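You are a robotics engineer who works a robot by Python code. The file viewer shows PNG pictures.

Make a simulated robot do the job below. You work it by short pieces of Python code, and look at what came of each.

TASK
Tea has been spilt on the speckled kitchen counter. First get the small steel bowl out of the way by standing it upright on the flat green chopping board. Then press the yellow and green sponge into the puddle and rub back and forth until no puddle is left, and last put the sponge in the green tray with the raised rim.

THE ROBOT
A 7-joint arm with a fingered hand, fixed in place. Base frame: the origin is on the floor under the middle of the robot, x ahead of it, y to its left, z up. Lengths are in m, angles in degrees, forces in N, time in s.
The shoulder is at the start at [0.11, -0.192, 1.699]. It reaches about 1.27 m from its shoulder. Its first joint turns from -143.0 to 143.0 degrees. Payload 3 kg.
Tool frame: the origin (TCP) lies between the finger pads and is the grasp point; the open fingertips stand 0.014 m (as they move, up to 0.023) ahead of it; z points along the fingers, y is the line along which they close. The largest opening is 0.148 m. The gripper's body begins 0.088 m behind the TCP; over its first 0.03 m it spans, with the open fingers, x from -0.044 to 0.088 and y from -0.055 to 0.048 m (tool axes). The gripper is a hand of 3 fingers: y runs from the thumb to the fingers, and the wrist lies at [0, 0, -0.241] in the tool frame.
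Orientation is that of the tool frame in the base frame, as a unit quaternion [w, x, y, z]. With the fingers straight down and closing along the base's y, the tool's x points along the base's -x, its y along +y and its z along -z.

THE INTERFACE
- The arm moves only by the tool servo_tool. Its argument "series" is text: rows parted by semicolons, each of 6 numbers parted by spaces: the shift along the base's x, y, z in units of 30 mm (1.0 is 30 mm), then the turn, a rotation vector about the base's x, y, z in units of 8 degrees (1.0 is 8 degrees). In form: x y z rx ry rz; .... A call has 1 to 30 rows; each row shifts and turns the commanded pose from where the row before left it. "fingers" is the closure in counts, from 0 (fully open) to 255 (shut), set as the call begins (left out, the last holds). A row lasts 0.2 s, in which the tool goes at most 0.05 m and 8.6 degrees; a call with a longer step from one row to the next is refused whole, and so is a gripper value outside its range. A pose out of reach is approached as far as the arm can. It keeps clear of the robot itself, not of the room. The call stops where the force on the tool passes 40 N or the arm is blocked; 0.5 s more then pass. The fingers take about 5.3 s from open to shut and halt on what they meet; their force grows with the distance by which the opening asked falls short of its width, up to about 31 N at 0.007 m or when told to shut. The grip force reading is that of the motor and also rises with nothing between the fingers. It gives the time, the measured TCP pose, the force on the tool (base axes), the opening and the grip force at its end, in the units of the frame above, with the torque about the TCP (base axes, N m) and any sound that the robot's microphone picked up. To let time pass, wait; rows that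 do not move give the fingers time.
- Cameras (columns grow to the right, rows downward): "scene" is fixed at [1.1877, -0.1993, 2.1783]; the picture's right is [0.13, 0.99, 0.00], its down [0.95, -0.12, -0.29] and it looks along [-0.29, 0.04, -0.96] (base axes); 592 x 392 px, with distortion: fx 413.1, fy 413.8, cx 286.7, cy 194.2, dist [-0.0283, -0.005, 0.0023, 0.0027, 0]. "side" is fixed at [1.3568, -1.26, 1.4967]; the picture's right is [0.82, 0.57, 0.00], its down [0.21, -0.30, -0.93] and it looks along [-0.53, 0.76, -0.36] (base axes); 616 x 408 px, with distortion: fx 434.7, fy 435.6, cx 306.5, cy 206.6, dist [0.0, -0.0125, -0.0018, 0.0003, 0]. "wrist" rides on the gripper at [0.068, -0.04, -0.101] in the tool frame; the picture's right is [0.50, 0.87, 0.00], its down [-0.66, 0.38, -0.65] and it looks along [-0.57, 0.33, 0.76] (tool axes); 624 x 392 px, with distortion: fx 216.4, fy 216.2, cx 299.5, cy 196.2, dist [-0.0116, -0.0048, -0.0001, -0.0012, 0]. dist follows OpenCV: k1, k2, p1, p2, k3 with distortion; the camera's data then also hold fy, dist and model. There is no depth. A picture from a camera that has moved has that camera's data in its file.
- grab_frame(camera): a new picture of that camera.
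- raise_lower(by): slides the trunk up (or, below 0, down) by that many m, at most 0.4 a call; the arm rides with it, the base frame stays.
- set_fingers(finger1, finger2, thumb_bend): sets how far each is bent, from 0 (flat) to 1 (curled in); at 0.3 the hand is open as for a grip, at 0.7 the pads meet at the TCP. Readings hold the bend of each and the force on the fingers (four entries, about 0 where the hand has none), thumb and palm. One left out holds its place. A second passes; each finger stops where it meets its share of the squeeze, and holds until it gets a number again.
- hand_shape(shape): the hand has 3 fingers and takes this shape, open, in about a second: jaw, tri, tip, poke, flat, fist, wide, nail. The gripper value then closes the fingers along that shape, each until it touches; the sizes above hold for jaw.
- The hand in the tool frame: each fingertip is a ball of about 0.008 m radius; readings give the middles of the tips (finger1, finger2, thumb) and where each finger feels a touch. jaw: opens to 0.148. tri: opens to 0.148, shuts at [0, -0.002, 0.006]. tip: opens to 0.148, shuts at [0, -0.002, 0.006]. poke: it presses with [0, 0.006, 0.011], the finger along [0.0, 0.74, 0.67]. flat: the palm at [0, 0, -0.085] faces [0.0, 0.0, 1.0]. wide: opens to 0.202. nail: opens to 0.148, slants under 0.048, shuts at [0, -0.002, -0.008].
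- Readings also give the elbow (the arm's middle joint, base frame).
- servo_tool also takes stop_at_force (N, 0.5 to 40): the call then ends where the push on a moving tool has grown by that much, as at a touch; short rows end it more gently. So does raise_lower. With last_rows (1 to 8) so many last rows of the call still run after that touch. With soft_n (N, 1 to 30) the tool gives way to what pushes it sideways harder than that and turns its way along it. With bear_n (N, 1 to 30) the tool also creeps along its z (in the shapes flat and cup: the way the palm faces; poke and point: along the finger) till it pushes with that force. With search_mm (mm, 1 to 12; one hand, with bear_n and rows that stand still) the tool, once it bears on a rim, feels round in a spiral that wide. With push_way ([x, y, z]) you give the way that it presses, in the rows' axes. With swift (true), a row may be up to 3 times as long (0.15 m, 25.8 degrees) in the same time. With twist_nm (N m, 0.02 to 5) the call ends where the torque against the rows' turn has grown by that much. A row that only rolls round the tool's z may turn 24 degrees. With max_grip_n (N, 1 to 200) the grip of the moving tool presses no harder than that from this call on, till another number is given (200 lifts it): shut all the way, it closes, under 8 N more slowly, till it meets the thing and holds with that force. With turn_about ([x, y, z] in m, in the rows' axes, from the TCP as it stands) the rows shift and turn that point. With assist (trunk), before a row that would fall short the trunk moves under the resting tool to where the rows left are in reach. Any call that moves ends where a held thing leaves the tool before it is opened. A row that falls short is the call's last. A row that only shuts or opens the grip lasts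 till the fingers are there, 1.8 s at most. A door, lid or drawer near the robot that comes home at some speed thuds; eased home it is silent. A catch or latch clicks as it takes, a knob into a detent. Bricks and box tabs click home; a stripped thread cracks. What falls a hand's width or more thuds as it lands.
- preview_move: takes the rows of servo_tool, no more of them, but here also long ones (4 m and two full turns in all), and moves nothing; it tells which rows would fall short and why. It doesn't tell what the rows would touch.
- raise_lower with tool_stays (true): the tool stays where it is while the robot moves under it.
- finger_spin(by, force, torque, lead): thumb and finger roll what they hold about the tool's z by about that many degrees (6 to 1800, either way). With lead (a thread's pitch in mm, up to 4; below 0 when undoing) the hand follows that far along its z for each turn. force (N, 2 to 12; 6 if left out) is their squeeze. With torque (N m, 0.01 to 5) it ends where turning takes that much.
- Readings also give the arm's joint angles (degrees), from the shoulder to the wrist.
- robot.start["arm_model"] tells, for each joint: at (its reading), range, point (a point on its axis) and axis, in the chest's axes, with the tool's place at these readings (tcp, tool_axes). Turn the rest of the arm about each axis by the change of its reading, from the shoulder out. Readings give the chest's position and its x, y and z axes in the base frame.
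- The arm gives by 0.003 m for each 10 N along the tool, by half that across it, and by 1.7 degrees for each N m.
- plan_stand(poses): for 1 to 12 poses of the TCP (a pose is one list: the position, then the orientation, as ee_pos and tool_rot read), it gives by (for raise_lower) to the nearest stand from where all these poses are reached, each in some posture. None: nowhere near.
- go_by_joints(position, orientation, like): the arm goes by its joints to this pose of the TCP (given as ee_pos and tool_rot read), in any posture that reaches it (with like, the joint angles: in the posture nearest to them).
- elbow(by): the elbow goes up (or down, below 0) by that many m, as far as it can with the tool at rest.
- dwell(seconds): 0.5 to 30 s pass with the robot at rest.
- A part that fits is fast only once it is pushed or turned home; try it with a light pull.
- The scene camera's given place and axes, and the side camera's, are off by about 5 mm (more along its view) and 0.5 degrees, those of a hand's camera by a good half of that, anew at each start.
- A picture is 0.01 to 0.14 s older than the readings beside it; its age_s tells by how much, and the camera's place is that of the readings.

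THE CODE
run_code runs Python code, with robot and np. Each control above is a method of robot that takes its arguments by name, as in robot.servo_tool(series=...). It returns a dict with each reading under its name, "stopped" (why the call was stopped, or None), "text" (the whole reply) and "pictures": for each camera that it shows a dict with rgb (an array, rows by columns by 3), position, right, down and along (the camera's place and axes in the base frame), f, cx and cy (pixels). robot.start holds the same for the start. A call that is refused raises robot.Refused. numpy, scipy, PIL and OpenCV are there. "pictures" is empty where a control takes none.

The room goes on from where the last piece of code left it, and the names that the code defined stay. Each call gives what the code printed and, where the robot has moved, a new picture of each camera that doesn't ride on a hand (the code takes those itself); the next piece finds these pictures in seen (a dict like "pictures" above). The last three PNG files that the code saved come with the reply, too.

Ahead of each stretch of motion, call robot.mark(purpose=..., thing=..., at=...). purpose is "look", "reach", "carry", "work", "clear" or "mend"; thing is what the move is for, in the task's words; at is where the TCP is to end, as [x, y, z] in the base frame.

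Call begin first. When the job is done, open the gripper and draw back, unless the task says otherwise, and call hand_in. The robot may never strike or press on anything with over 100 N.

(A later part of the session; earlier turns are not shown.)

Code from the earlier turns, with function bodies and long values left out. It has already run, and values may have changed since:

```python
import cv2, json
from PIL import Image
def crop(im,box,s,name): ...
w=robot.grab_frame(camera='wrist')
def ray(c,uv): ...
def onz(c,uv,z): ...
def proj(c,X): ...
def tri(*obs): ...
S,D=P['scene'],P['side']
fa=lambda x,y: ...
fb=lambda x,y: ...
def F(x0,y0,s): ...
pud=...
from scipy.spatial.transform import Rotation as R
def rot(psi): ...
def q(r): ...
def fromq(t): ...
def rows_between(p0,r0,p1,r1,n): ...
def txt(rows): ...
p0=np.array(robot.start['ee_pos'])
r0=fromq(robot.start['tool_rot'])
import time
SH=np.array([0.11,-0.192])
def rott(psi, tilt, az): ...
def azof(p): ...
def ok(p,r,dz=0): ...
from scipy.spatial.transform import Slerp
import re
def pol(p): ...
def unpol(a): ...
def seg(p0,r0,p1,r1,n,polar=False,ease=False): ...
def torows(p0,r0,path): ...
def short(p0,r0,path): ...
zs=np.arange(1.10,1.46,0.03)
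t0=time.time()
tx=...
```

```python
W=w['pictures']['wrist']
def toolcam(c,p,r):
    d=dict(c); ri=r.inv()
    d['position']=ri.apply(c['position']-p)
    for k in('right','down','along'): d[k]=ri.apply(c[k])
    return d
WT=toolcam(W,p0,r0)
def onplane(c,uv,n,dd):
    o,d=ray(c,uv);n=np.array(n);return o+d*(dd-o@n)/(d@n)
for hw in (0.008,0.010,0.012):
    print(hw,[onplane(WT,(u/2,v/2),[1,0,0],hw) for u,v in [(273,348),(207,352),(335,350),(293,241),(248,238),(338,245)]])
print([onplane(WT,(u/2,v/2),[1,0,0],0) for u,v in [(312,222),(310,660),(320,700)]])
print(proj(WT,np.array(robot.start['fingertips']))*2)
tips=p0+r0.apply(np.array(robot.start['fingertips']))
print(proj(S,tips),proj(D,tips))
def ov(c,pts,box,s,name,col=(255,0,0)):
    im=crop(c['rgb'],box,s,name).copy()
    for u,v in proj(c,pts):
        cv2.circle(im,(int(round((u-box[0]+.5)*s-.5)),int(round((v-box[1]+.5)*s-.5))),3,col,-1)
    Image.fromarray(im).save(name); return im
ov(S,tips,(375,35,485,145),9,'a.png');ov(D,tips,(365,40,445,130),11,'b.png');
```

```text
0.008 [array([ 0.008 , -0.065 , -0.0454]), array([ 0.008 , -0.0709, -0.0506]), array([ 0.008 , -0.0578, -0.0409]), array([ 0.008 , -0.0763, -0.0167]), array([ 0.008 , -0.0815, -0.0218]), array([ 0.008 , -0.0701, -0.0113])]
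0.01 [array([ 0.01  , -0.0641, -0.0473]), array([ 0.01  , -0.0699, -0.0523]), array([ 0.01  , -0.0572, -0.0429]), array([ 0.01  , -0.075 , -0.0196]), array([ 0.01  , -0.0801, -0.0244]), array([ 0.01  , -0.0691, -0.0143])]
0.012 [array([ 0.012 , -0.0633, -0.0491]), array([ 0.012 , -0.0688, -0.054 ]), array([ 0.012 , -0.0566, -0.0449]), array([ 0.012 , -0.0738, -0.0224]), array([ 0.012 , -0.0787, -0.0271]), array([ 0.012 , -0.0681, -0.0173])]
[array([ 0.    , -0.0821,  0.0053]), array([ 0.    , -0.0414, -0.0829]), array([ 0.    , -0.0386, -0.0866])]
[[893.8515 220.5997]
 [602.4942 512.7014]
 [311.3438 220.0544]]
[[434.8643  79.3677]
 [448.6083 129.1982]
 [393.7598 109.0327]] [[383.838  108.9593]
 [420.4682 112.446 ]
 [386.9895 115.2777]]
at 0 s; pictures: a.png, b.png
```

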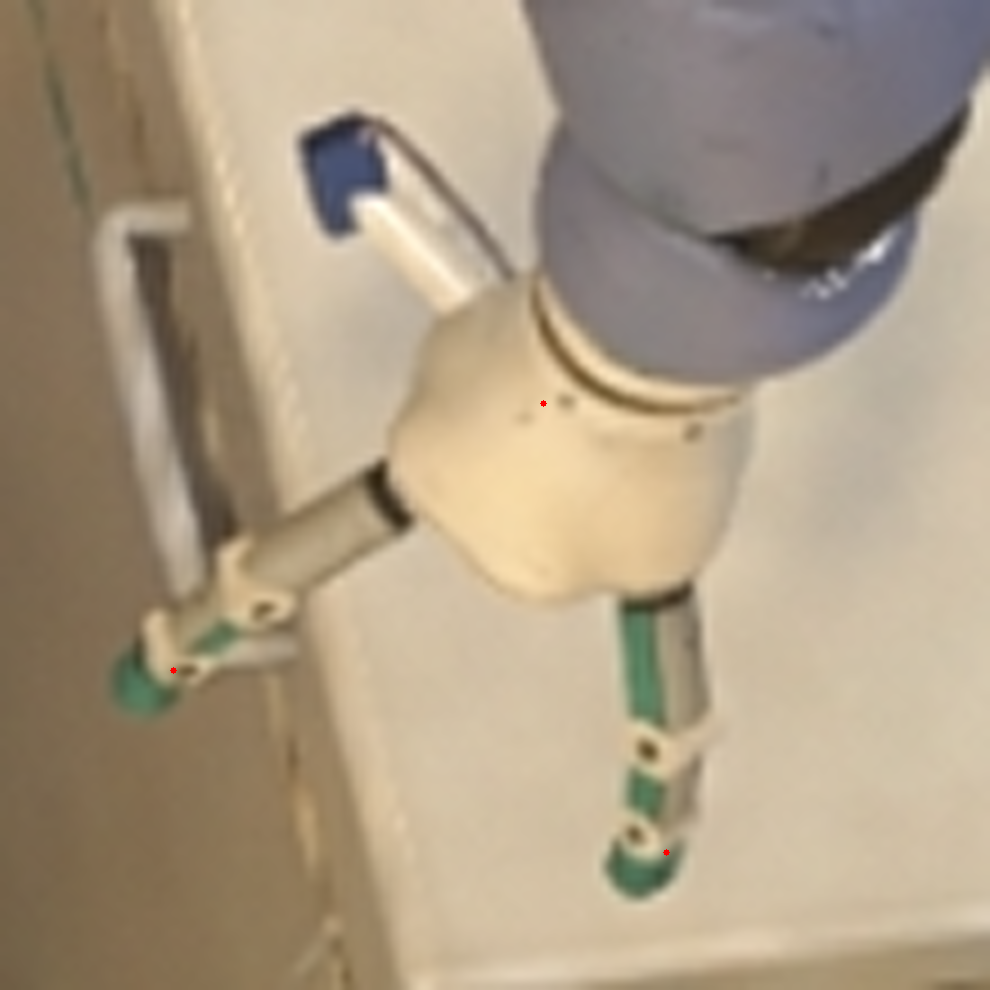

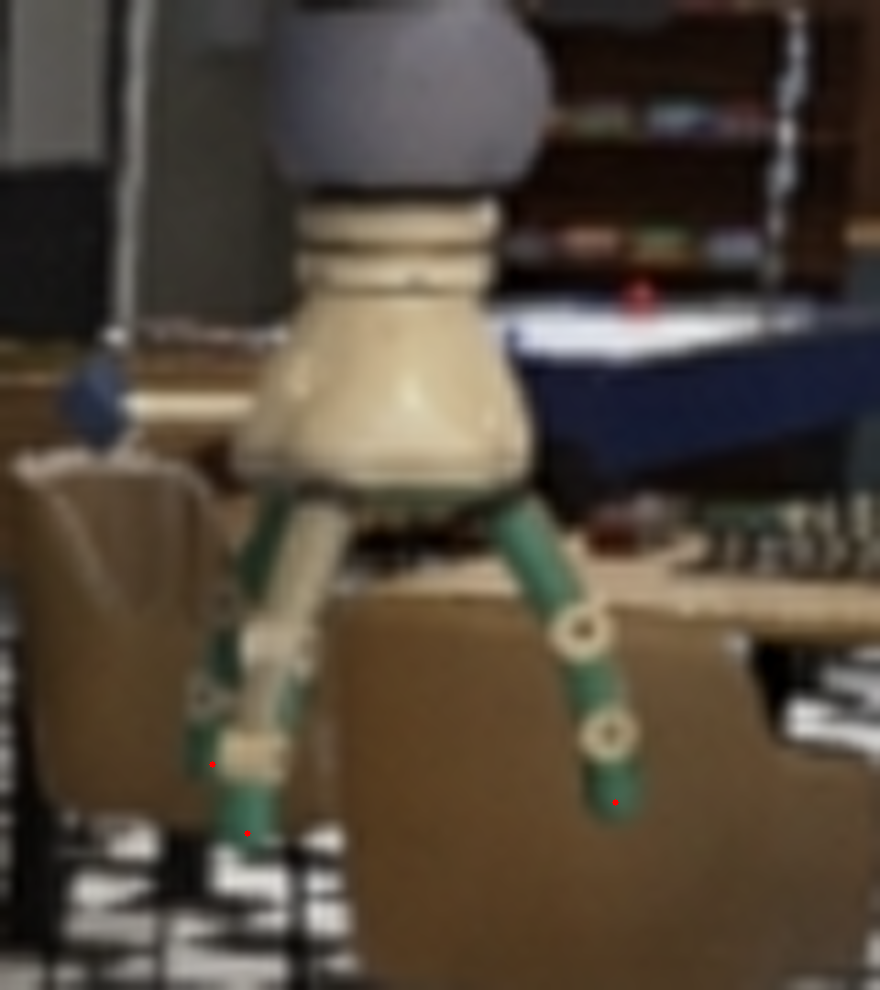

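```python
def chain(dz,tb,ts):
    Z=np.array([0,0,dz])
    bowl=np.array([0.969,-0.378,0.966]);rb=rott(-42,tb,-12)
    place=np.array([0.715,-0.615,0.98]);rp=R.from_euler('z',-22,degrees=True)*rb
    sp=np.array([0.986,-0.511,0.95]);rs=rott(-78.5,ts,11.5)
    rw=rs
    way=[(unpol([0.8,15,1.255]),rott(-20,5,15),1),(bowl+[-0.01,0,0.08]+Z,rb,2),(bowl+Z,rb,1),(bowl+[-0.01,0,0.06]+Z,rb,1),(place+[0.02,0,0.04]+Z,rp,3),(place+Z,rp,1),(place+[0,0,0.045]+Z,rp,1),
      (sp+[-0.02,0,0.065]+Z,rs,3),(sp+Z,rs,1),(sp+[-0.01,0,0.05]+Z,rs,1),(np.array([0.775,-0.345,0.99])+Z,rw,3),(np.array([0.775,-0.345,0.945])+Z,rw,1),(np.array([0.71,-0.37,0.945])+Z,rw,1),(np.array([0.84,-0.32,0.945])+Z,rw,1),(np.array([0.84,-0.32,1.02])+Z,rw,1),(np.array([0.95,-0.1,1.02])+Z,rw,2),(np.array([0.95,-0.1,0.95])+Z,rw,1)]
    path=[];p,r=p0,r0;idx=[]
    for pp,rr,n in way:
        path+=seg(p,r,pp,rr,n,True);p,r=pp,rr;idx.append(len(path))
    s,tx=short(p0,r0,path)
    return idx,tx.split('\n')[0]
for dz,tb,ts in [(0.2,11,24),(0.22,11,22),(0.22,11,25),(0.24,11,22),(0.2,12,27)]:
    print(dz,tb,ts,chain(dz,tb,ts))
```

```text
0.2 11 24 ([1, 3, 4, 5, 8, 9, 10, 13, 14, 15, 18, 19, 20, 21, 22, 24, 25], 'every row is in reach')
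0.22 11 22 ([1, 3, 4, 5, 8, 9, 10, 13, 14, 15, 18, 19, 20, 21, 22, 24, 25], 'would fall short: row 10, 14 (row 10: joint 3, 6 at its end (1 is at the shoulder); short by 0.022 m and 0.0 degrees; another posture of the arm reaches the last pose; with assist the robot looks for a place from which the rows are in reach)')
0.22 11 25 ([1, 3, 4, 5, 8, 9, 10, 13, 14, 15, 18, 19, 20, 21, 22, 24, 25], 'would fall short: row 10 (row 10: joint 3, 6 at its end (1 is at the shoulder); short by 0.022 m and 0.0 degrees; another posture of the arm reaches the last pose; with assist the robot looks for a place from which the rows are in reach)')
0.24 11 22 ([1, 3, 4, 5, 8, 9, 10, 13, 14, 15, 18, 19, 20, 21, 22, 24, 25], 'would fall short: row 8, 10, 17, 18, 19, 20, 21, 22, 23, 24, 25 (row 8: joint 3, 6 at its end (1 is at the shoulder); short by 0.017 m and 1.0 degrees; another posture of the arm reaches the last pose; with assist the robot looks for a place from which the rows are in reach)')
0.2 12 27 ([1, 3, 4, 5, 8, 9, 10, 13, 14, 15, 18, 19, 20, 21, 22, 24, 25], 'every row is in reach')
at 0 s; pictures: scene, side
```

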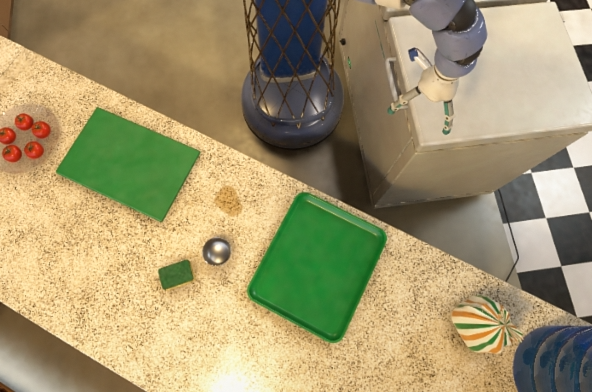

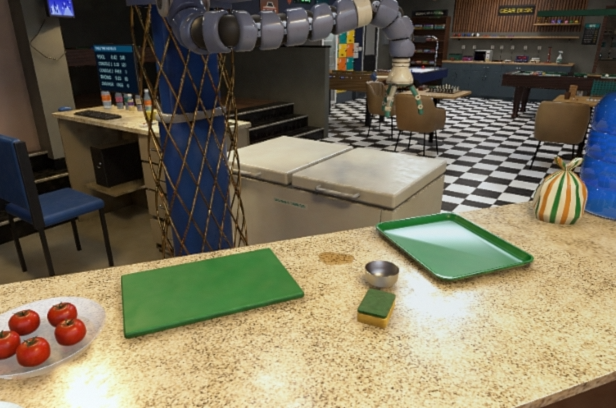

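```python
st=robot.start
def cur(): return np.array(st['ee_pos']),fromq(st['tool_rot'])
def show(r):
    print({k:v for k,v in r.items() if k not in('pictures','text','chest axes')})
def prof(n,a=0.25,b=0.25):
    t=(np.arange(n*50)+.5)/(n*50)
    v=np.minimum(1,np.minimum(t/a if a else 1,(1-t)/b if b else 1))*np.ones_like(t)
    s=np.cumsum(v);s/=s[-1];return s[49::50]
def arc(pa,ra,pb,rb,n,polar=False,a=.25,b=.25):
    sl=Slerp([0,1],R.concatenate([ra,rb]));pa=np.array(pa,float);pb=np.array(pb,float)
    return [((unpol(pol(pa)+(pol(pb)-pol(pa))*t) if polar else pa+(pb-pa)*t),sl(min(t,1))) for t in prof(n,a,b)]
def go(path,check=True,frm=None,**kw):
    global st
    p,r=frm or cur()
    if check:
        s,tx=short(p,r,path)
        if s: print('NOT RUN',tx); return False
    st=robot.servo_tool(series=txt(torows(p,r,path)),**kw);show(st);return st['stopped'] is None
RB=rott(-42,11.5,-12)
tgt=np.array([0.958,-0.375,1.245])
p,r=cur()
robot.mark(purpose='reach',thing='small steel bowl',at=[0.967,-0.378,0.966])
if go(arc(p,r,tgt,RB,19,True),fingers=48):
    st=robot.raise_lower(by=-0.2);show(st)
    W1=robot.grab_frame(camera='wrist')['pictures']['wrist'];pose1=cur()
    th=np.linspace(0,2*np.pi,24,endpoint=False)
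    circ=lambda c,rad:np.array(c)+rad*np.stack([np.cos(th),np.sin(th),0*th],1)
    SP=np.array([[0.9976,-0.5587,0.958],[1.0594,-0.544,0.958],[1.0414,-0.4538,0.958],[0.9789,-0.4659,0.958]])
    ov(W1,np.r_[circ([0.9694,-0.38,0.969],0.0418),SP,pud],(0,0,624,392),2,'a.png')
```

```text
{'stopped': None, 'time_s': 5.0, 'ee_pos': [0.9604, -0.3757, 1.2459], 'tool_rot': [0.098, 0.354, 0.93, 0.015], 'ft_force': [-0.2, -0.6, 0.2], 'ft_torque': [-0.04, 0.0, 0.0], 'gripper_width': 0.1191, 'grip_force': 0.1, 'shape': 'jaw', 'bend': [0.38, 0.38, 0.38], 'finger forces': [0.0, 0.0, 0.0, 0.0, 0.0, 0.0], 'fingertips': [[0.0579, 0.0337, 0.0057], [-0.0579, 0.0345, 0.0057], [-0.0006, -0.0677, 0.0056]], 'joint angles': [44.3, 31.2, -21.9, 1.7, 0.1, -29.4, -48.5], 'elbow': [0.6377, -0.3585, 1.5477], "joints allow a turn about the tool's z of": [230.0, -120.0], 'trunk travel left (down, up)': [-0.816, 0.074], 'chest position': [0.003, -0.0027, 1.6144]}
{'stopped': None, 'time_s': 8.0, 'ee_pos': [0.9581, -0.3758, 1.0461], 'tool_rot': [0.098, 0.354, 0.93, 0.015], 'ft_force': [-0.8, 0.8, 0.4], 'ft_torque': [0.02, 0.03, -0.01], 'gripper_width': 0.1191, 'grip_force': 0.0, 'shape': 'jaw', 'bend': [0.38, 0.38, 0.38], 'finger forces': [0.0, 0.1, 0.0, 0.1, 0.0, 0.1], 'fingertips': [[0.0579, 0.0337, 0.0057], [-0.0579, 0.0345, 0.0057], [-0.0006, -0.0677, 0.0056]], 'joint angles': [44.6, 31.4, -22.1, 1.4, 0.5, -29.2, -48.4], 'elbow': [0.6341, -0.3595, 1.3513], 'trunk travel left (down, up)': [-0.616, 0.274], 'chest position': [0.0016, -0.0022, 1.4139]}
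at 8 s; pictures: scene, side, a.png
```

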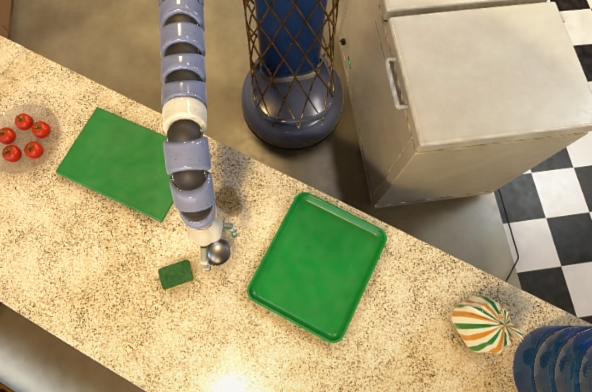

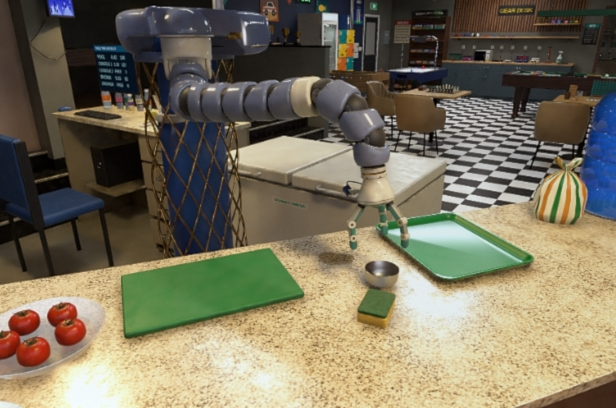

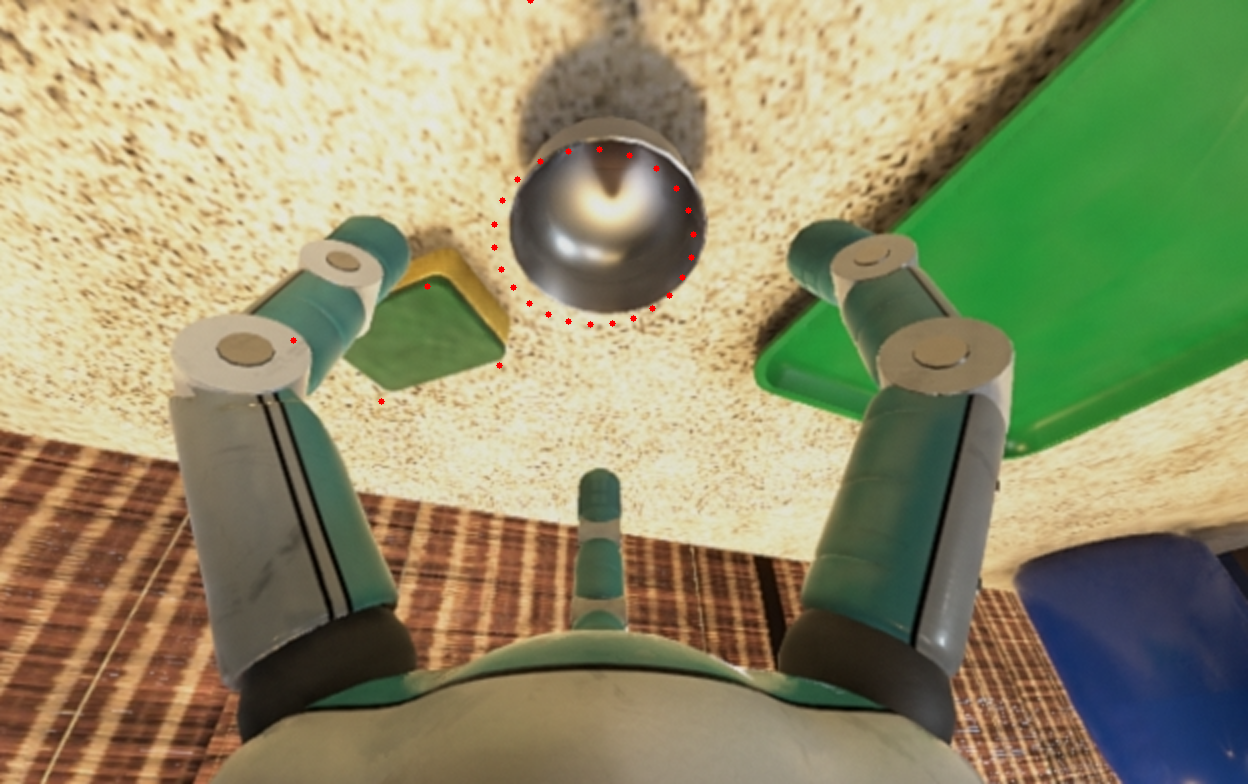

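```python
S1,D1=seen['scene'],seen['side']
tips1=pose1[0]+pose1[1].apply(np.array(st['fingertips']))
crop(W1['rgb'],(160,45,370,205),6,'a.png')
ov(S1,tips1,(150,200,260,300),9,'b.png');ov(D1,tips1,(330,190,430,335),8,'c.png');
print(proj(S1,tips1),proj(D1,tips1))
```

```text
[[235.3545 233.3699]
 [209.5967 266.2287]
 [194.2608 230.3196]] [[384.2544 231.9395]
 [404.2122 244.0212]
 [354.2927 245.8294]]
at 8 s; pictures: a.png, b.png, c.png
```

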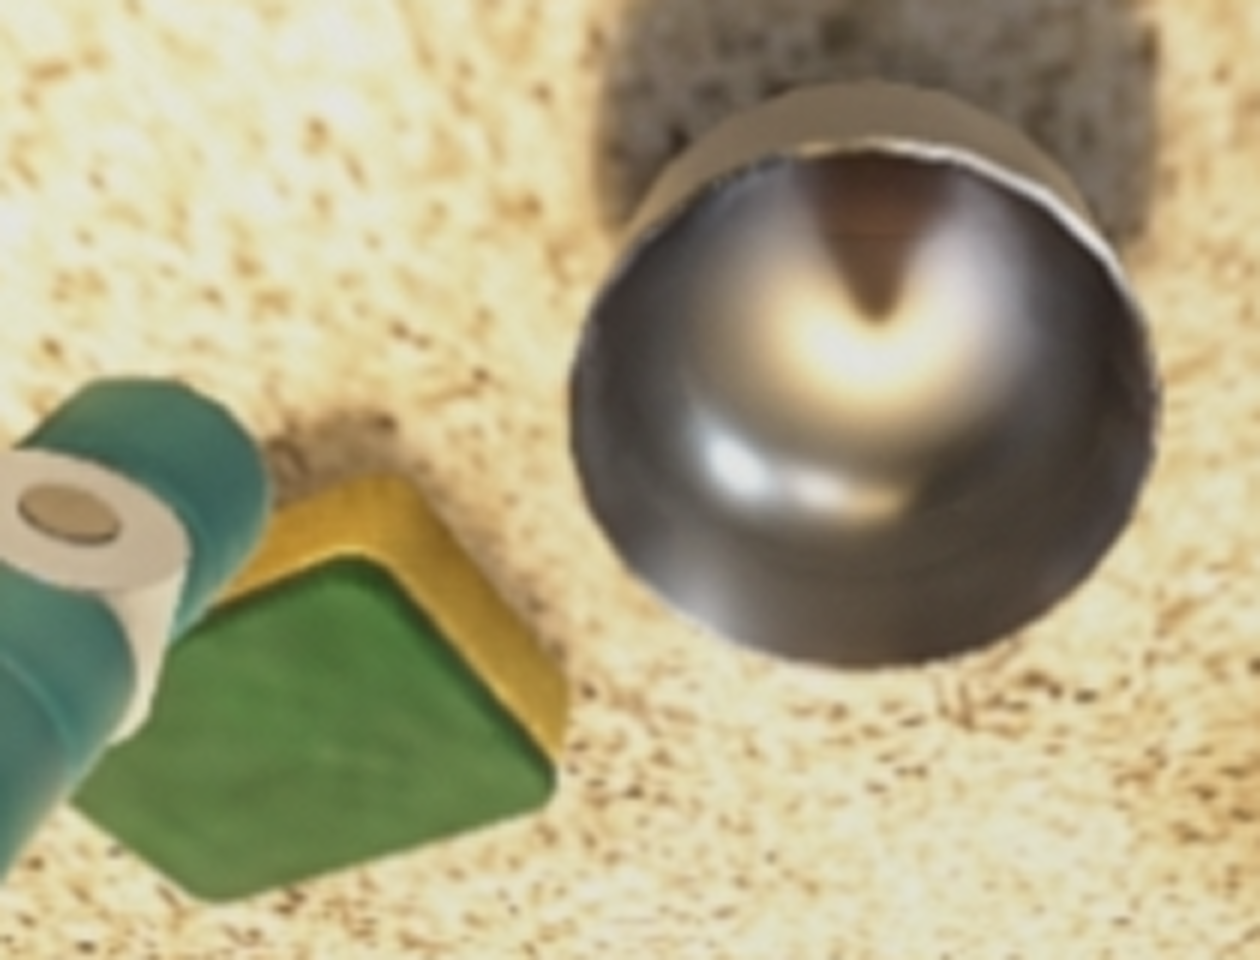

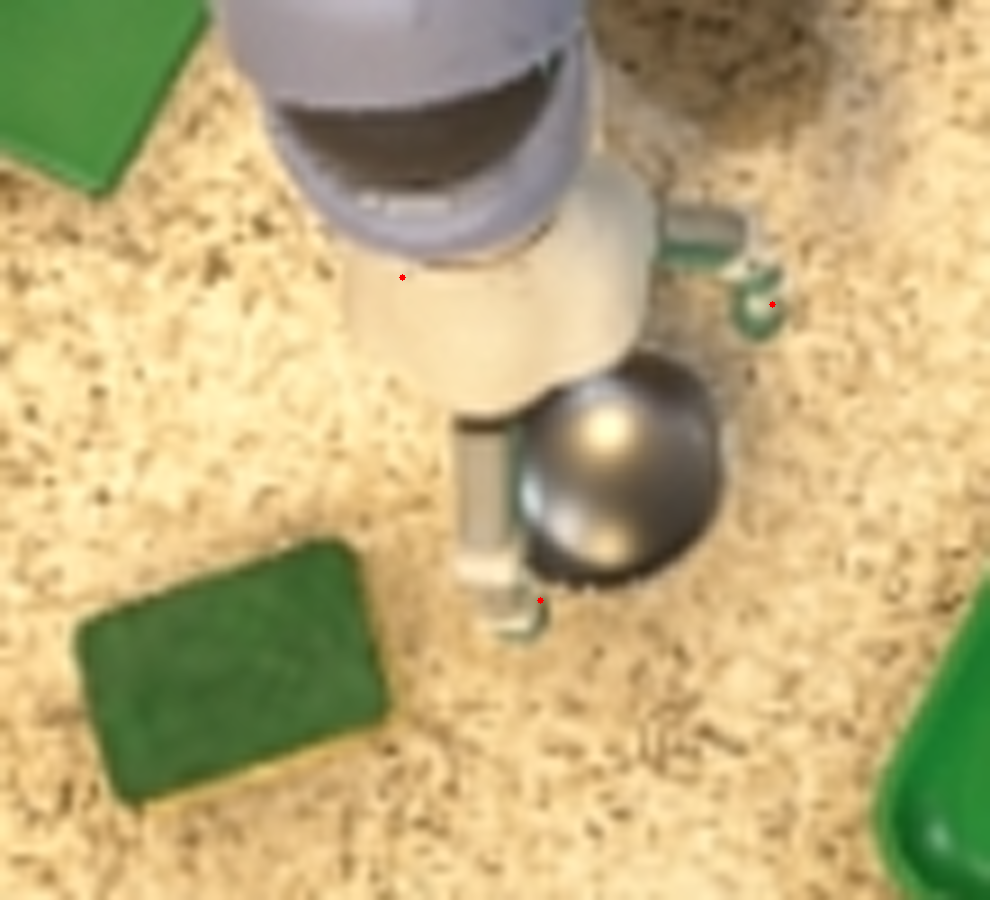

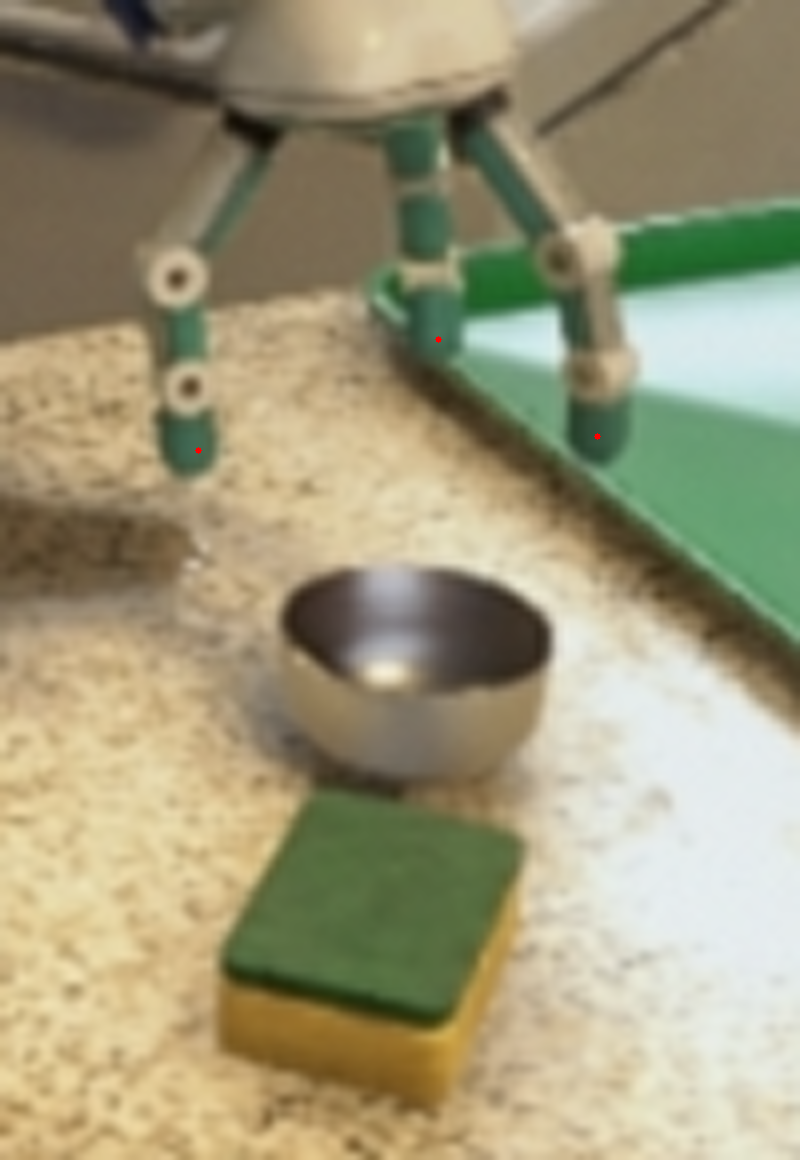

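```python
from scipy.optimize import least_squares
fw=F(160,45,6)
rimpx=[fw(*p) for p in [(570,410),(592,305),(660,222),(765,158),(870,139),(965,152),(1060,198),(1135,295),(1162,400),(1135,515),(1060,605),(960,660),(860,672),(750,652),(650,590),(590,505)]]
def fitc(pts):
    A=np.c_[2*pts[:,0],2*pts[:,1],np.ones(len(pts))];s=np.linalg.lstsq(A,(pts[:,:2]**2).sum(1),rcond=None)[0]
    rr=np.sqrt(s[2]+s[0]**2+s[1]**2);return s[:2],rr,np.std(np.linalg.norm(pts[:,:2]-s[:2],axis=1))
for z in (0.960,0.963,0.966,0.969,0.972):
    print(z,fitc(np.array([onz(W1,p,z) for p in rimpx])))
oS=np.array([2.2,-1.2]);oD=np.array([0.5,0.5])
for n,a,b in [('bowl rim',(613,651),(657,268)),('sp1',(143,795),(455,612)),('sp2',(192,962),(690,667)),('sp3',(433,878),(772,477)),('sp4',(388,710),(555,425)),('puddle',(708,250),(288,186))]:
    print(n,tri((S,fa(*a)+oS),(D,fb(*b)+oD)))
for z in (0.953,0.957,0.961):
    print(z,[onz(W1,fw(*p),z) for p in [(208,912),(572,792),(355,548)]])
print([onz(W1,fw(*p),0.927) for p in [(395,462),(580,690)]])
```

```text
0.96 (array([ 0.9711, -0.3738]), np.float64(0.042666384179249554), np.float64(0.00020880951530818738))
0.963 (array([ 0.9692, -0.3735]), np.float64(0.041909440639694255), np.float64(0.00020510502952506885))
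0.966 (array([ 0.9673, -0.3731]), np.float64(0.04115249710014563), np.float64(0.00020140054374194588))
0.969 (array([ 0.9654, -0.3728]), np.float64(0.04039555356059136), np.float64(0.00019769605795885776))
0.972 (array([ 0.9635, -0.3725]), np.float64(0.03963861002103321), np.float64(0.00019399157217571338))
bowl rim (array([ 0.9669, -0.3738,  0.9647]), [0.0006, 0.0006])
sp1 (array([ 0.995 , -0.5532,  0.9517]), [0.0004, 0.0004])
sp2 (array([ 1.0572, -0.5385,  0.9507]), [0.0, 0.0])
sp3 (array([ 1.0392, -0.4478,  0.9545]), [0.0004, 0.0004])
sp4 (array([ 0.9764, -0.4599,  0.9556]), [0.0007, 0.0007])
puddle (array([ 0.8066, -0.3287,  0.9253]), [0.001, 0.001])
0.953 [array([ 1.0585, -0.5395,  0.953 ]), array([ 1.0381, -0.4459,  0.953 ]), array([ 0.9757, -0.4595,  0.953 ])]
0.957 [array([ 1.0541, -0.5353,  0.957 ]), array([ 1.0341, -0.4439,  0.957 ]), array([ 0.9732, -0.4571,  0.957 ])]
0.961 [array([ 1.0496, -0.5311,  0.961 ]), array([ 1.0301, -0.4418,  0.961 ]), array([ 0.9706, -0.4547,  0.961 ])]
[array([ 0.977, -0.459,  0.927]), array([ 1.0347, -0.4464,  0.927 ])]
at 8 s; pictures: none, as the robot has not moved
```

```python
GB=np.array([0.9685,-0.3737,0.955])
robot.mark(purpose='reach',thing='small steel bowl',at=GB.tolist())
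p,r=cur()
if go(arc(p,r,GB,RB,8,a=.25,b=.5),fingers=66):
    W2=robot.grab_frame(camera='wrist')['pictures']['wrist'];pose2=cur()
    ov(W2,np.r_[circ([0.9678,-0.3735,0.965],0.0415)],(0,0,624,392),2,'a.png')
    if np.linalg.norm(cur()[0]-GB)<0.004 and max(st['finger forces'])<1:
        st=robot.servo_tool(series='0 0 0 0 0 0',fingers=255,max_grip_n=8);show(st)
        W3=robot.grab_frame(camera='wrist')['pictures']['wrist']
        ov(W3,np.r_[circ([0.9678,-0.3735,0.965],0.0415)],(0,0,624,392),2,'b.png')
    crop(robot.grab_frame(camera='side')['pictures']['side']['rgb'],(325,215,435,335),8,'c.png')
```

```text
{'stopped': None, 'time_s': 10.1, 'ee_pos': [0.9686, -0.3725, 0.954], 'tool_rot': [0.097, 0.358, 0.929, 0.015], 'ft_force': [0.4, -0.5, 0.9], 'ft_torque': [0.0, 0.0, -0.02], 'gripper_width': 0.1086, 'grip_force': 0.1, 'shape': 'jaw', 'bend': [0.41, 0.4, 0.41], 'finger forces': [0.0, 0.0, 0.0, 0.0, 0.0, 0.1], 'fingertips': [[0.0537, 0.0304, 0.0054], [-0.0536, 0.0311, 0.0058], [-0.0001, -0.0644, 0.0066]], 'joint angles': [35.8, 29.8, -16.4, -0.3, -2.2, -25.7, -50.5], 'elbow': [0.6539, -0.344, 1.2959], "joints allow a turn about the tool's z of": [240.0, -120.0], 'trunk travel left (down, up)': [-0.616, 0.274], 'chest position': [0.0018, -0.002, 1.4139]}
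{'stopped': None, 'time_s': 11.9, 'ee_pos': [0.9688, -0.3724, 0.9542], 'tool_rot': [0.097, 0.359, 0.928, 0.016], 'ft_force': [0.3, 0.9, 0.1], 'mean force': [-0.04, -0.04, -0.18], 'ft_torque': [0.01, 0.01, 0.0], 'gripper_width': 0.0773, 'grip_force': 8.0, 'shape': 'jaw', 'bend': [0.5, 0.5, 0.48], 'finger forces': [6.2, 5.6, 0.1, 0.1, 6.1, 0.0], 'fingertips': [[0.0382, 0.0215, 0.0058], [-0.0381, 0.0212, 0.007], [-0.0005, -0.0492, 0.0062]], 'touch': [[0.0332, 0.0196, 0.0059], [-0.0343, 0.0177, 0.0039], [-0.0014, -0.0439, 0.0055]], 'joint angles': [35.9, 29.8, -16.5, -0.3, -2.3, -25.7, -50.5], 'elbow': [0.6539, -0.344, 1.2959], "joints allow a turn about the tool's z of": [240.0, -120.0], 'trunk travel left (down, up)': [-0.616, 0.274], 'chest position': [0.0018, -0.0021, 1.4139]}
at 12 s; pictures: scene, side, a.png, b.png, c.png
```

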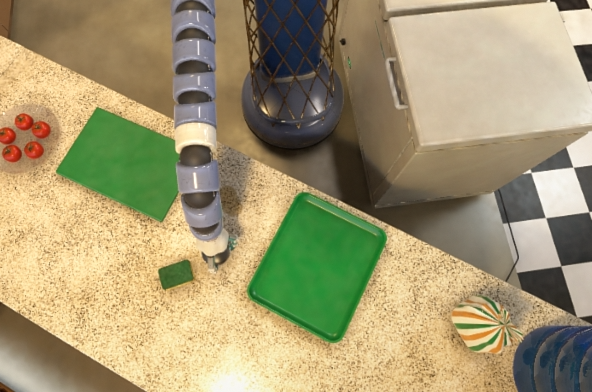

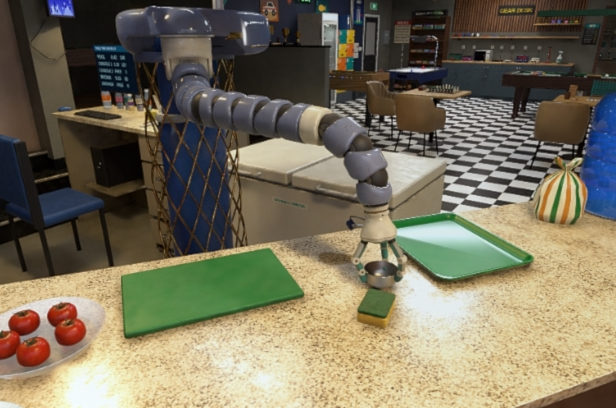

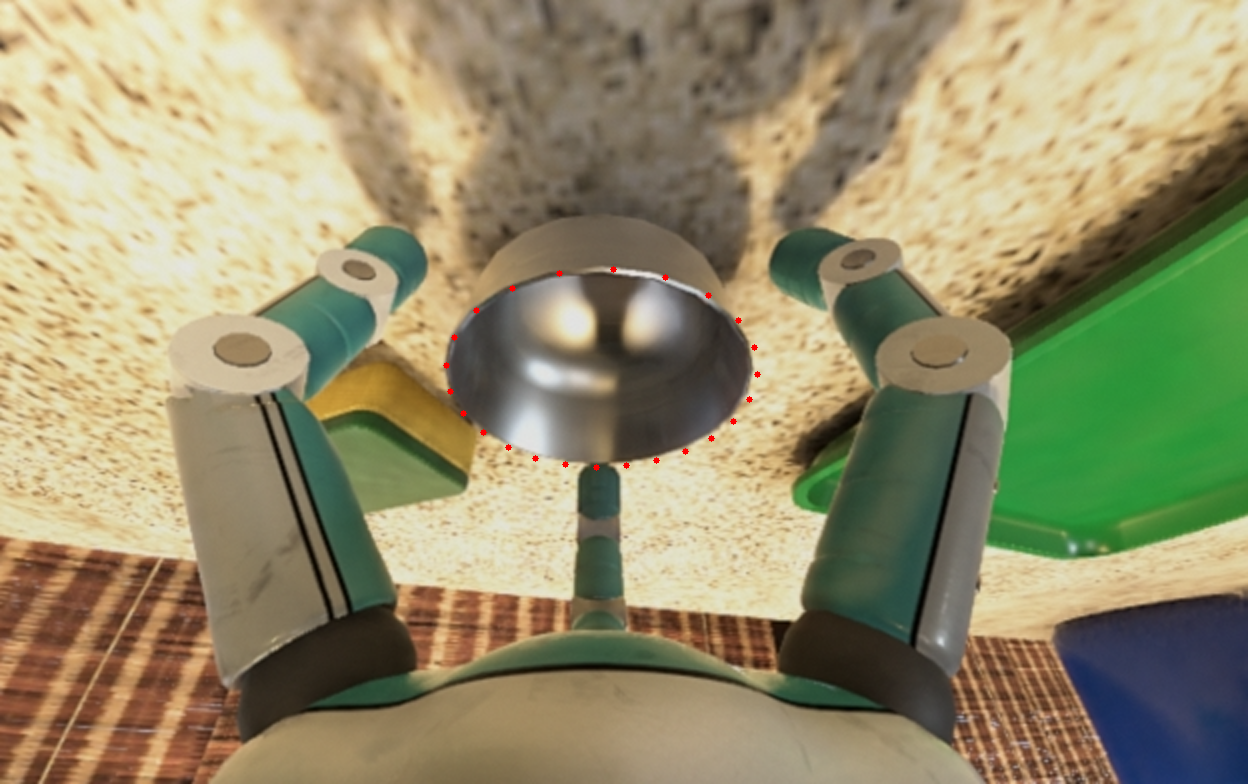

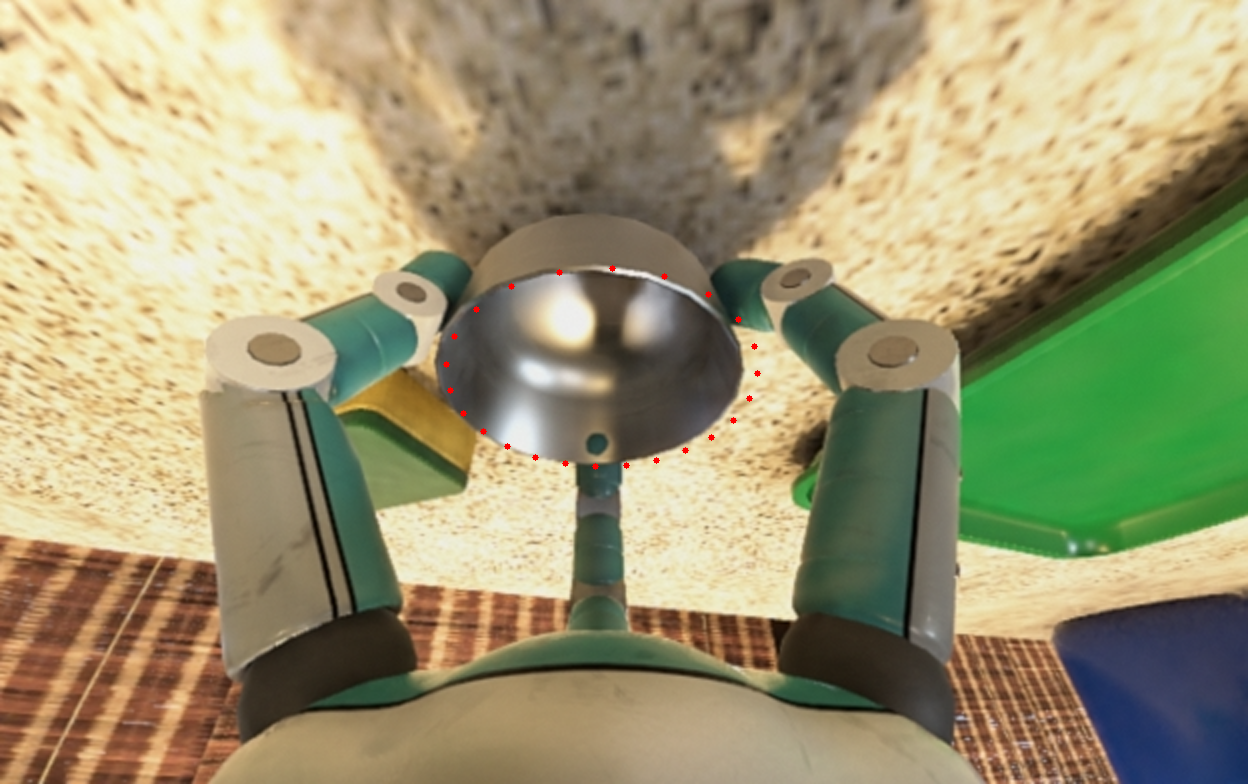

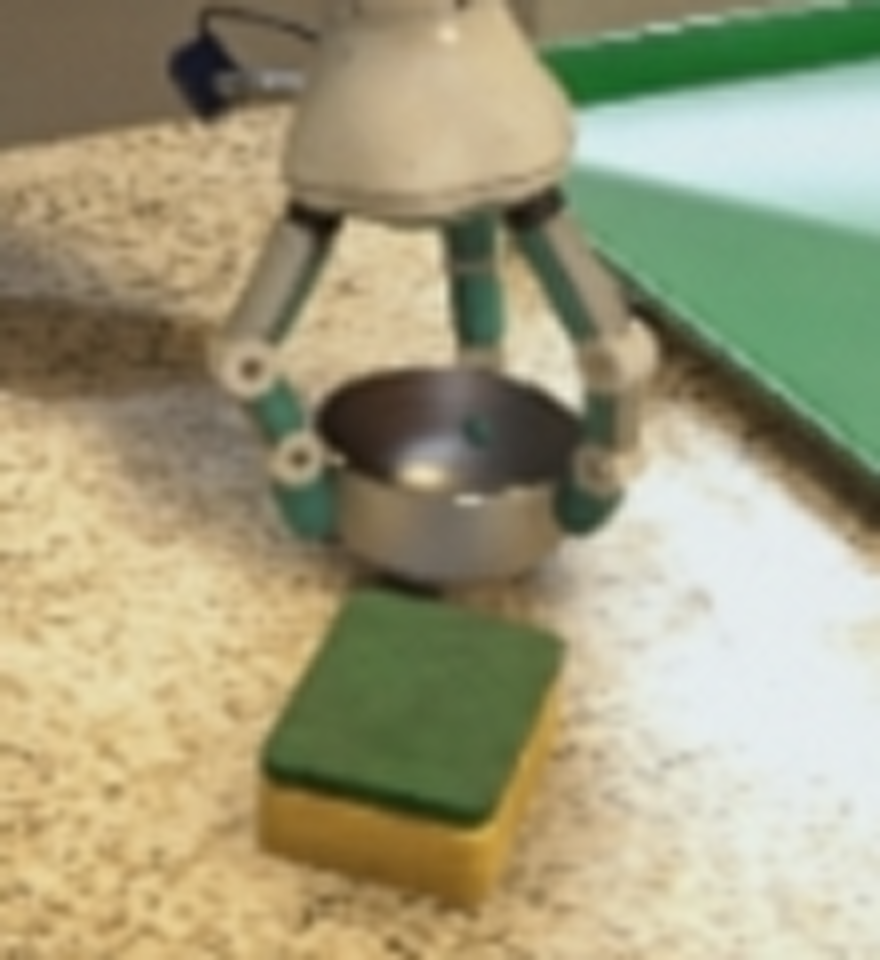

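```python
from scipy.interpolate import BSpline
def curve(ctrl,ra,rb,n,a=.25,b=.25,r_from=0.0,r_to=1.0,k=2):
    ctrl=np.array(ctrl,float);m=len(ctrl);k=min(k,m-1)
    t=np.r_[[0]*k,np.linspace(0,1,m-k+1),[1]*k]
    pts=BSpline(t,ctrl,k)(np.linspace(0,1,600))
    L=np.r_[0,np.cumsum(np.linalg.norm(np.diff(pts,axis=0),axis=1))];L/=L[-1]
    sl=Slerp([0,1],R.concatenate([ra,rb]))
    return [(np.array([np.interp(s,L,pts[:,i]) for i in range(3)]),sl(float(np.clip((s-r_from)/(r_to-r_from),0,1)))) for s in prof(n,a,b)]
p,r=cur()
RP=R.from_euler('z',-22,degrees=True)*r
PL=np.array([0.714,-0.614,0.968])
robot.mark(purpose='carry',thing='small steel bowl',at=PL.tolist())
path=curve([p,p+[-0.003,0,0.07],[0.84,-0.5,1.03],PL+[0.005,0,0.05],PL+[0,0,0.012]],r,RP,17,a=.3,b=.35,r_from=.1,r_to=.9)
if go(path):
    W4=robot.grab_frame(camera='wrist')['pictures']['wrist'];pose4=cur()
    crop(W4['rgb'],(0,0,624,392),2,'a.png')
    crop(robot.grab_frame(camera='side')['pictures']['side']['rgb'],(180,215,310,325),8,'c.png')
```

```text
{'stopped': None, 'time_s': 16.7, 'ee_pos': [0.7146, -0.6146, 0.9804], 'tool_rot': [0.102, 0.53, 0.842, -0.004], 'ft_force': [0.0, 0.6, 0.3], 'ft_torque': [0.01, -0.01, -0.02], 'gripper_width': 0.0772, 'grip_force': 8.0, 'shape': 'jaw', 'bend': [0.5, 0.51, 0.48], 'finger forces': [6.2, 5.8, 0.1, 0.0, 6.3, 0.0], 'fingertips': [[0.0382, 0.0215, 0.0058], [-0.0381, 0.0212, 0.007], [-0.0005, -0.0492, 0.0062]], 'touch': [[0.033, 0.0205, 0.006], [-0.0349, 0.0177, 0.004], [-0.0004, -0.044, 0.0063]], 'joint angles': [64.6, 14.8, -31.5, 19.5, -50.2, -38.9, -74.7], 'elbow': [0.502, -0.3912, 1.1787], "joints allow a turn about the tool's z of": [240.0, -100.0], 'trunk travel left (down, up)': [-0.616, 0.274], 'chest position': [0.0026, -0.0023, 1.4123]}
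at 17 s; pictures: scene, side, a.png, c.png
```

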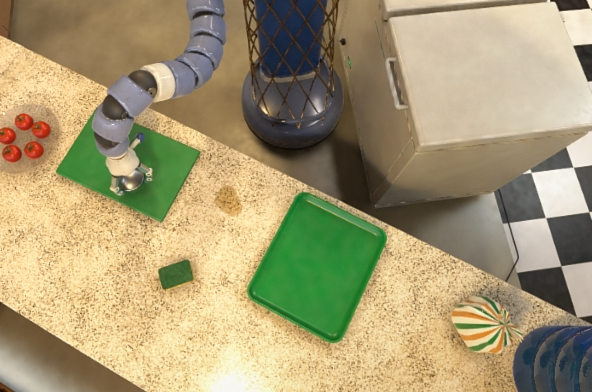

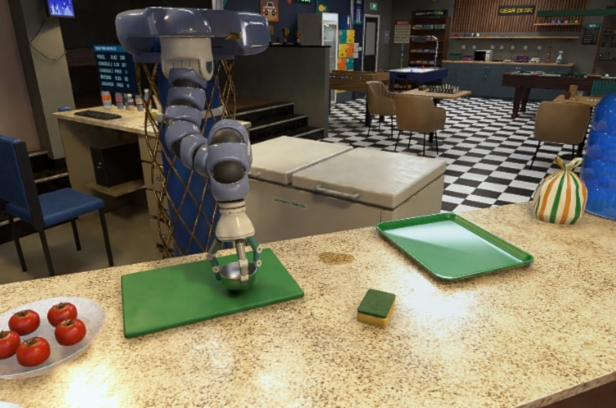

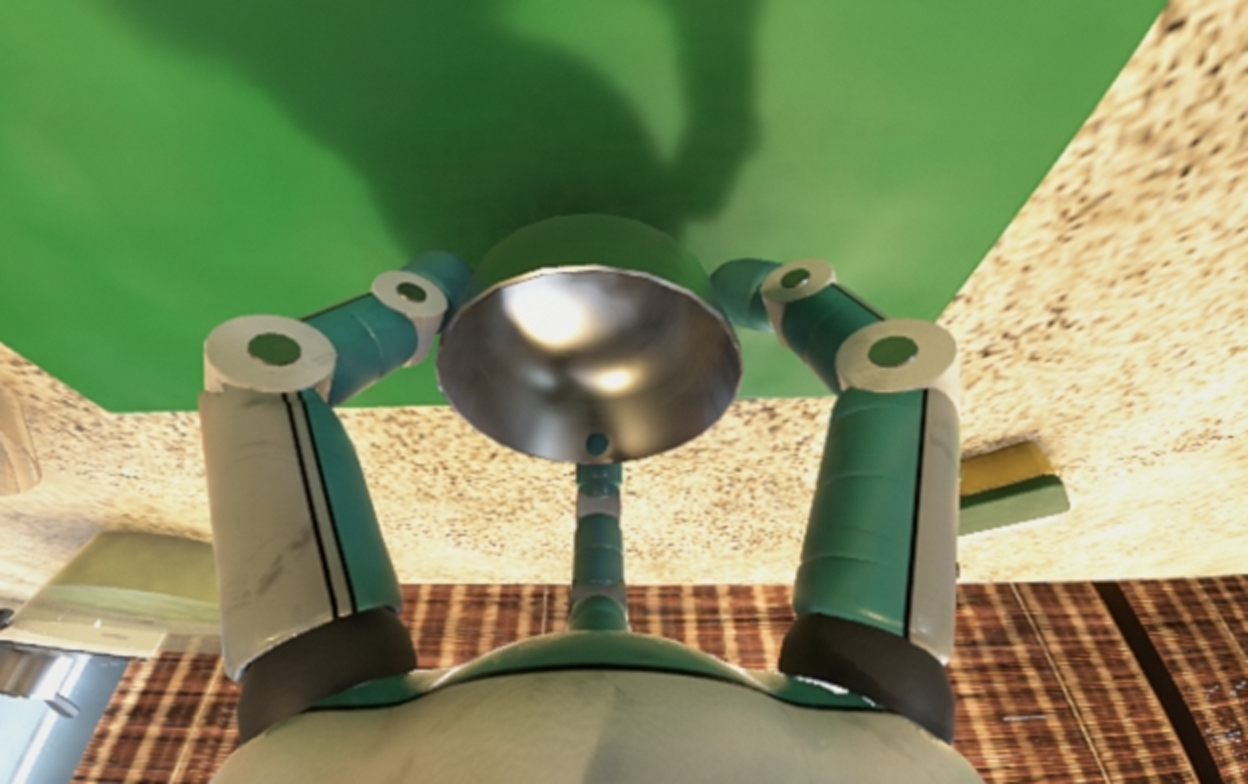

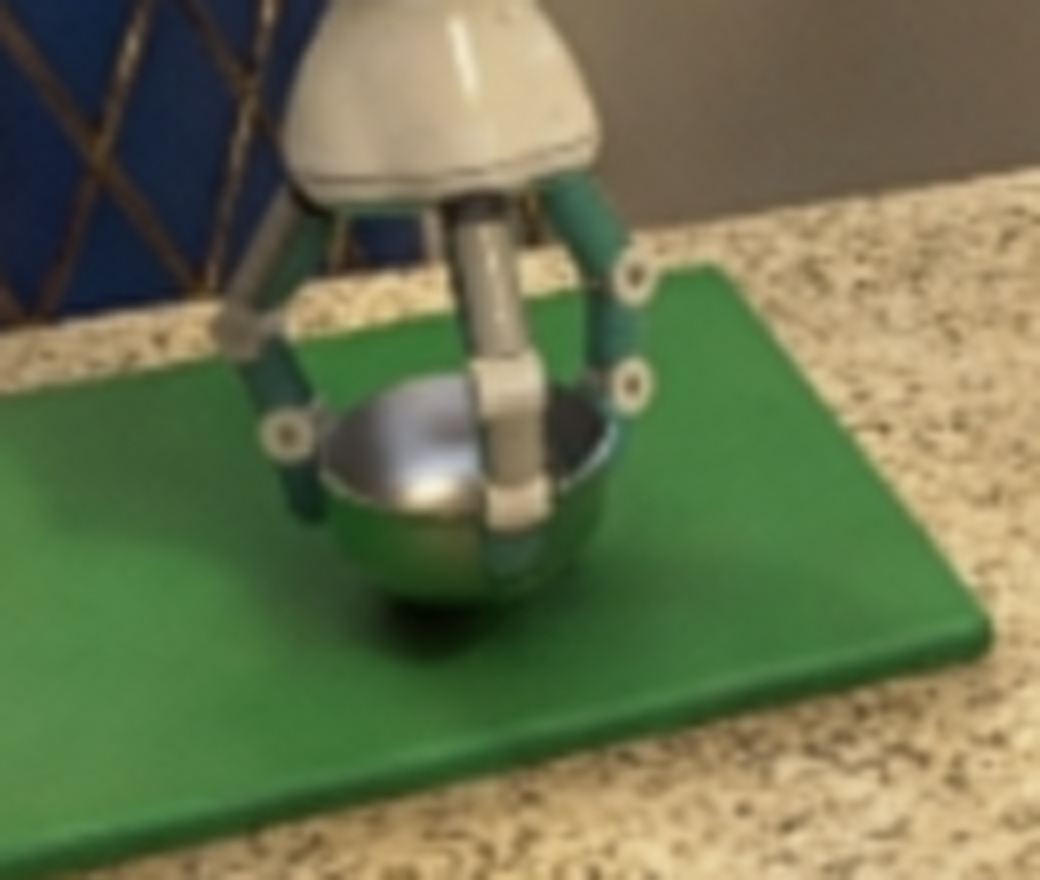

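```python
p,r=cur()
go(seg(p,r,p+[0,0,-0.02],r,8),stop_at_force=2.5)
crop(robot.grab_frame(camera='side')['pictures']['side']['rgb'],(180,215,310,325),8,'c.png');
```

```text
{'stopped': "stopped in row 6: the force on the tool changed by as much as was asked; the commanded pose now lies on the row's line, as far along as the tool got", 'time_s': 18.4, 'ee_pos': [0.7141, -0.6148, 0.9703], 'tool_rot': [0.101, 0.53, 0.842, -0.003], 'ft_force': [-0.3, 0.2, 0.3], 'ft_torque': [0.02, 0.01, 0.02], 'gripper_width': 0.0772, 'grip_force': 7.9, 'shape': 'jaw', 'bend': [0.51, 0.51, 0.48], 'finger forces': [6.9, 5.9, 0.0, 0.0, 7.3, 0.1], 'fingertips': [[0.039, 0.021, 0.0062], [-0.0381, 0.0212, 0.007], [-0.0005, -0.0492, 0.0062]], 'touch': [[0.0344, 0.0192, 0.0049], [-0.0343, 0.0175, 0.0041], [-0.0008, -0.0435, 0.0066]], 'joint angles': [64.4, 14.6, -31.2, 19.5, -49.9, -38.7, -74.6], 'elbow': [0.5013, -0.3893, 1.171], "joints allow a turn about the tool's z of": [240.0, -100.0], 'trunk travel left (down, up)': [-0.615, 0.275], 'chest position': [0.0025, -0.0022, 1.4123], 'stopped in row 6': "the force on the tool changed by as much as was asked; the commanded pose now lies on the row's line, as far along as the tool got"}
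at 18 s; pictures: scene, side, c.png
```

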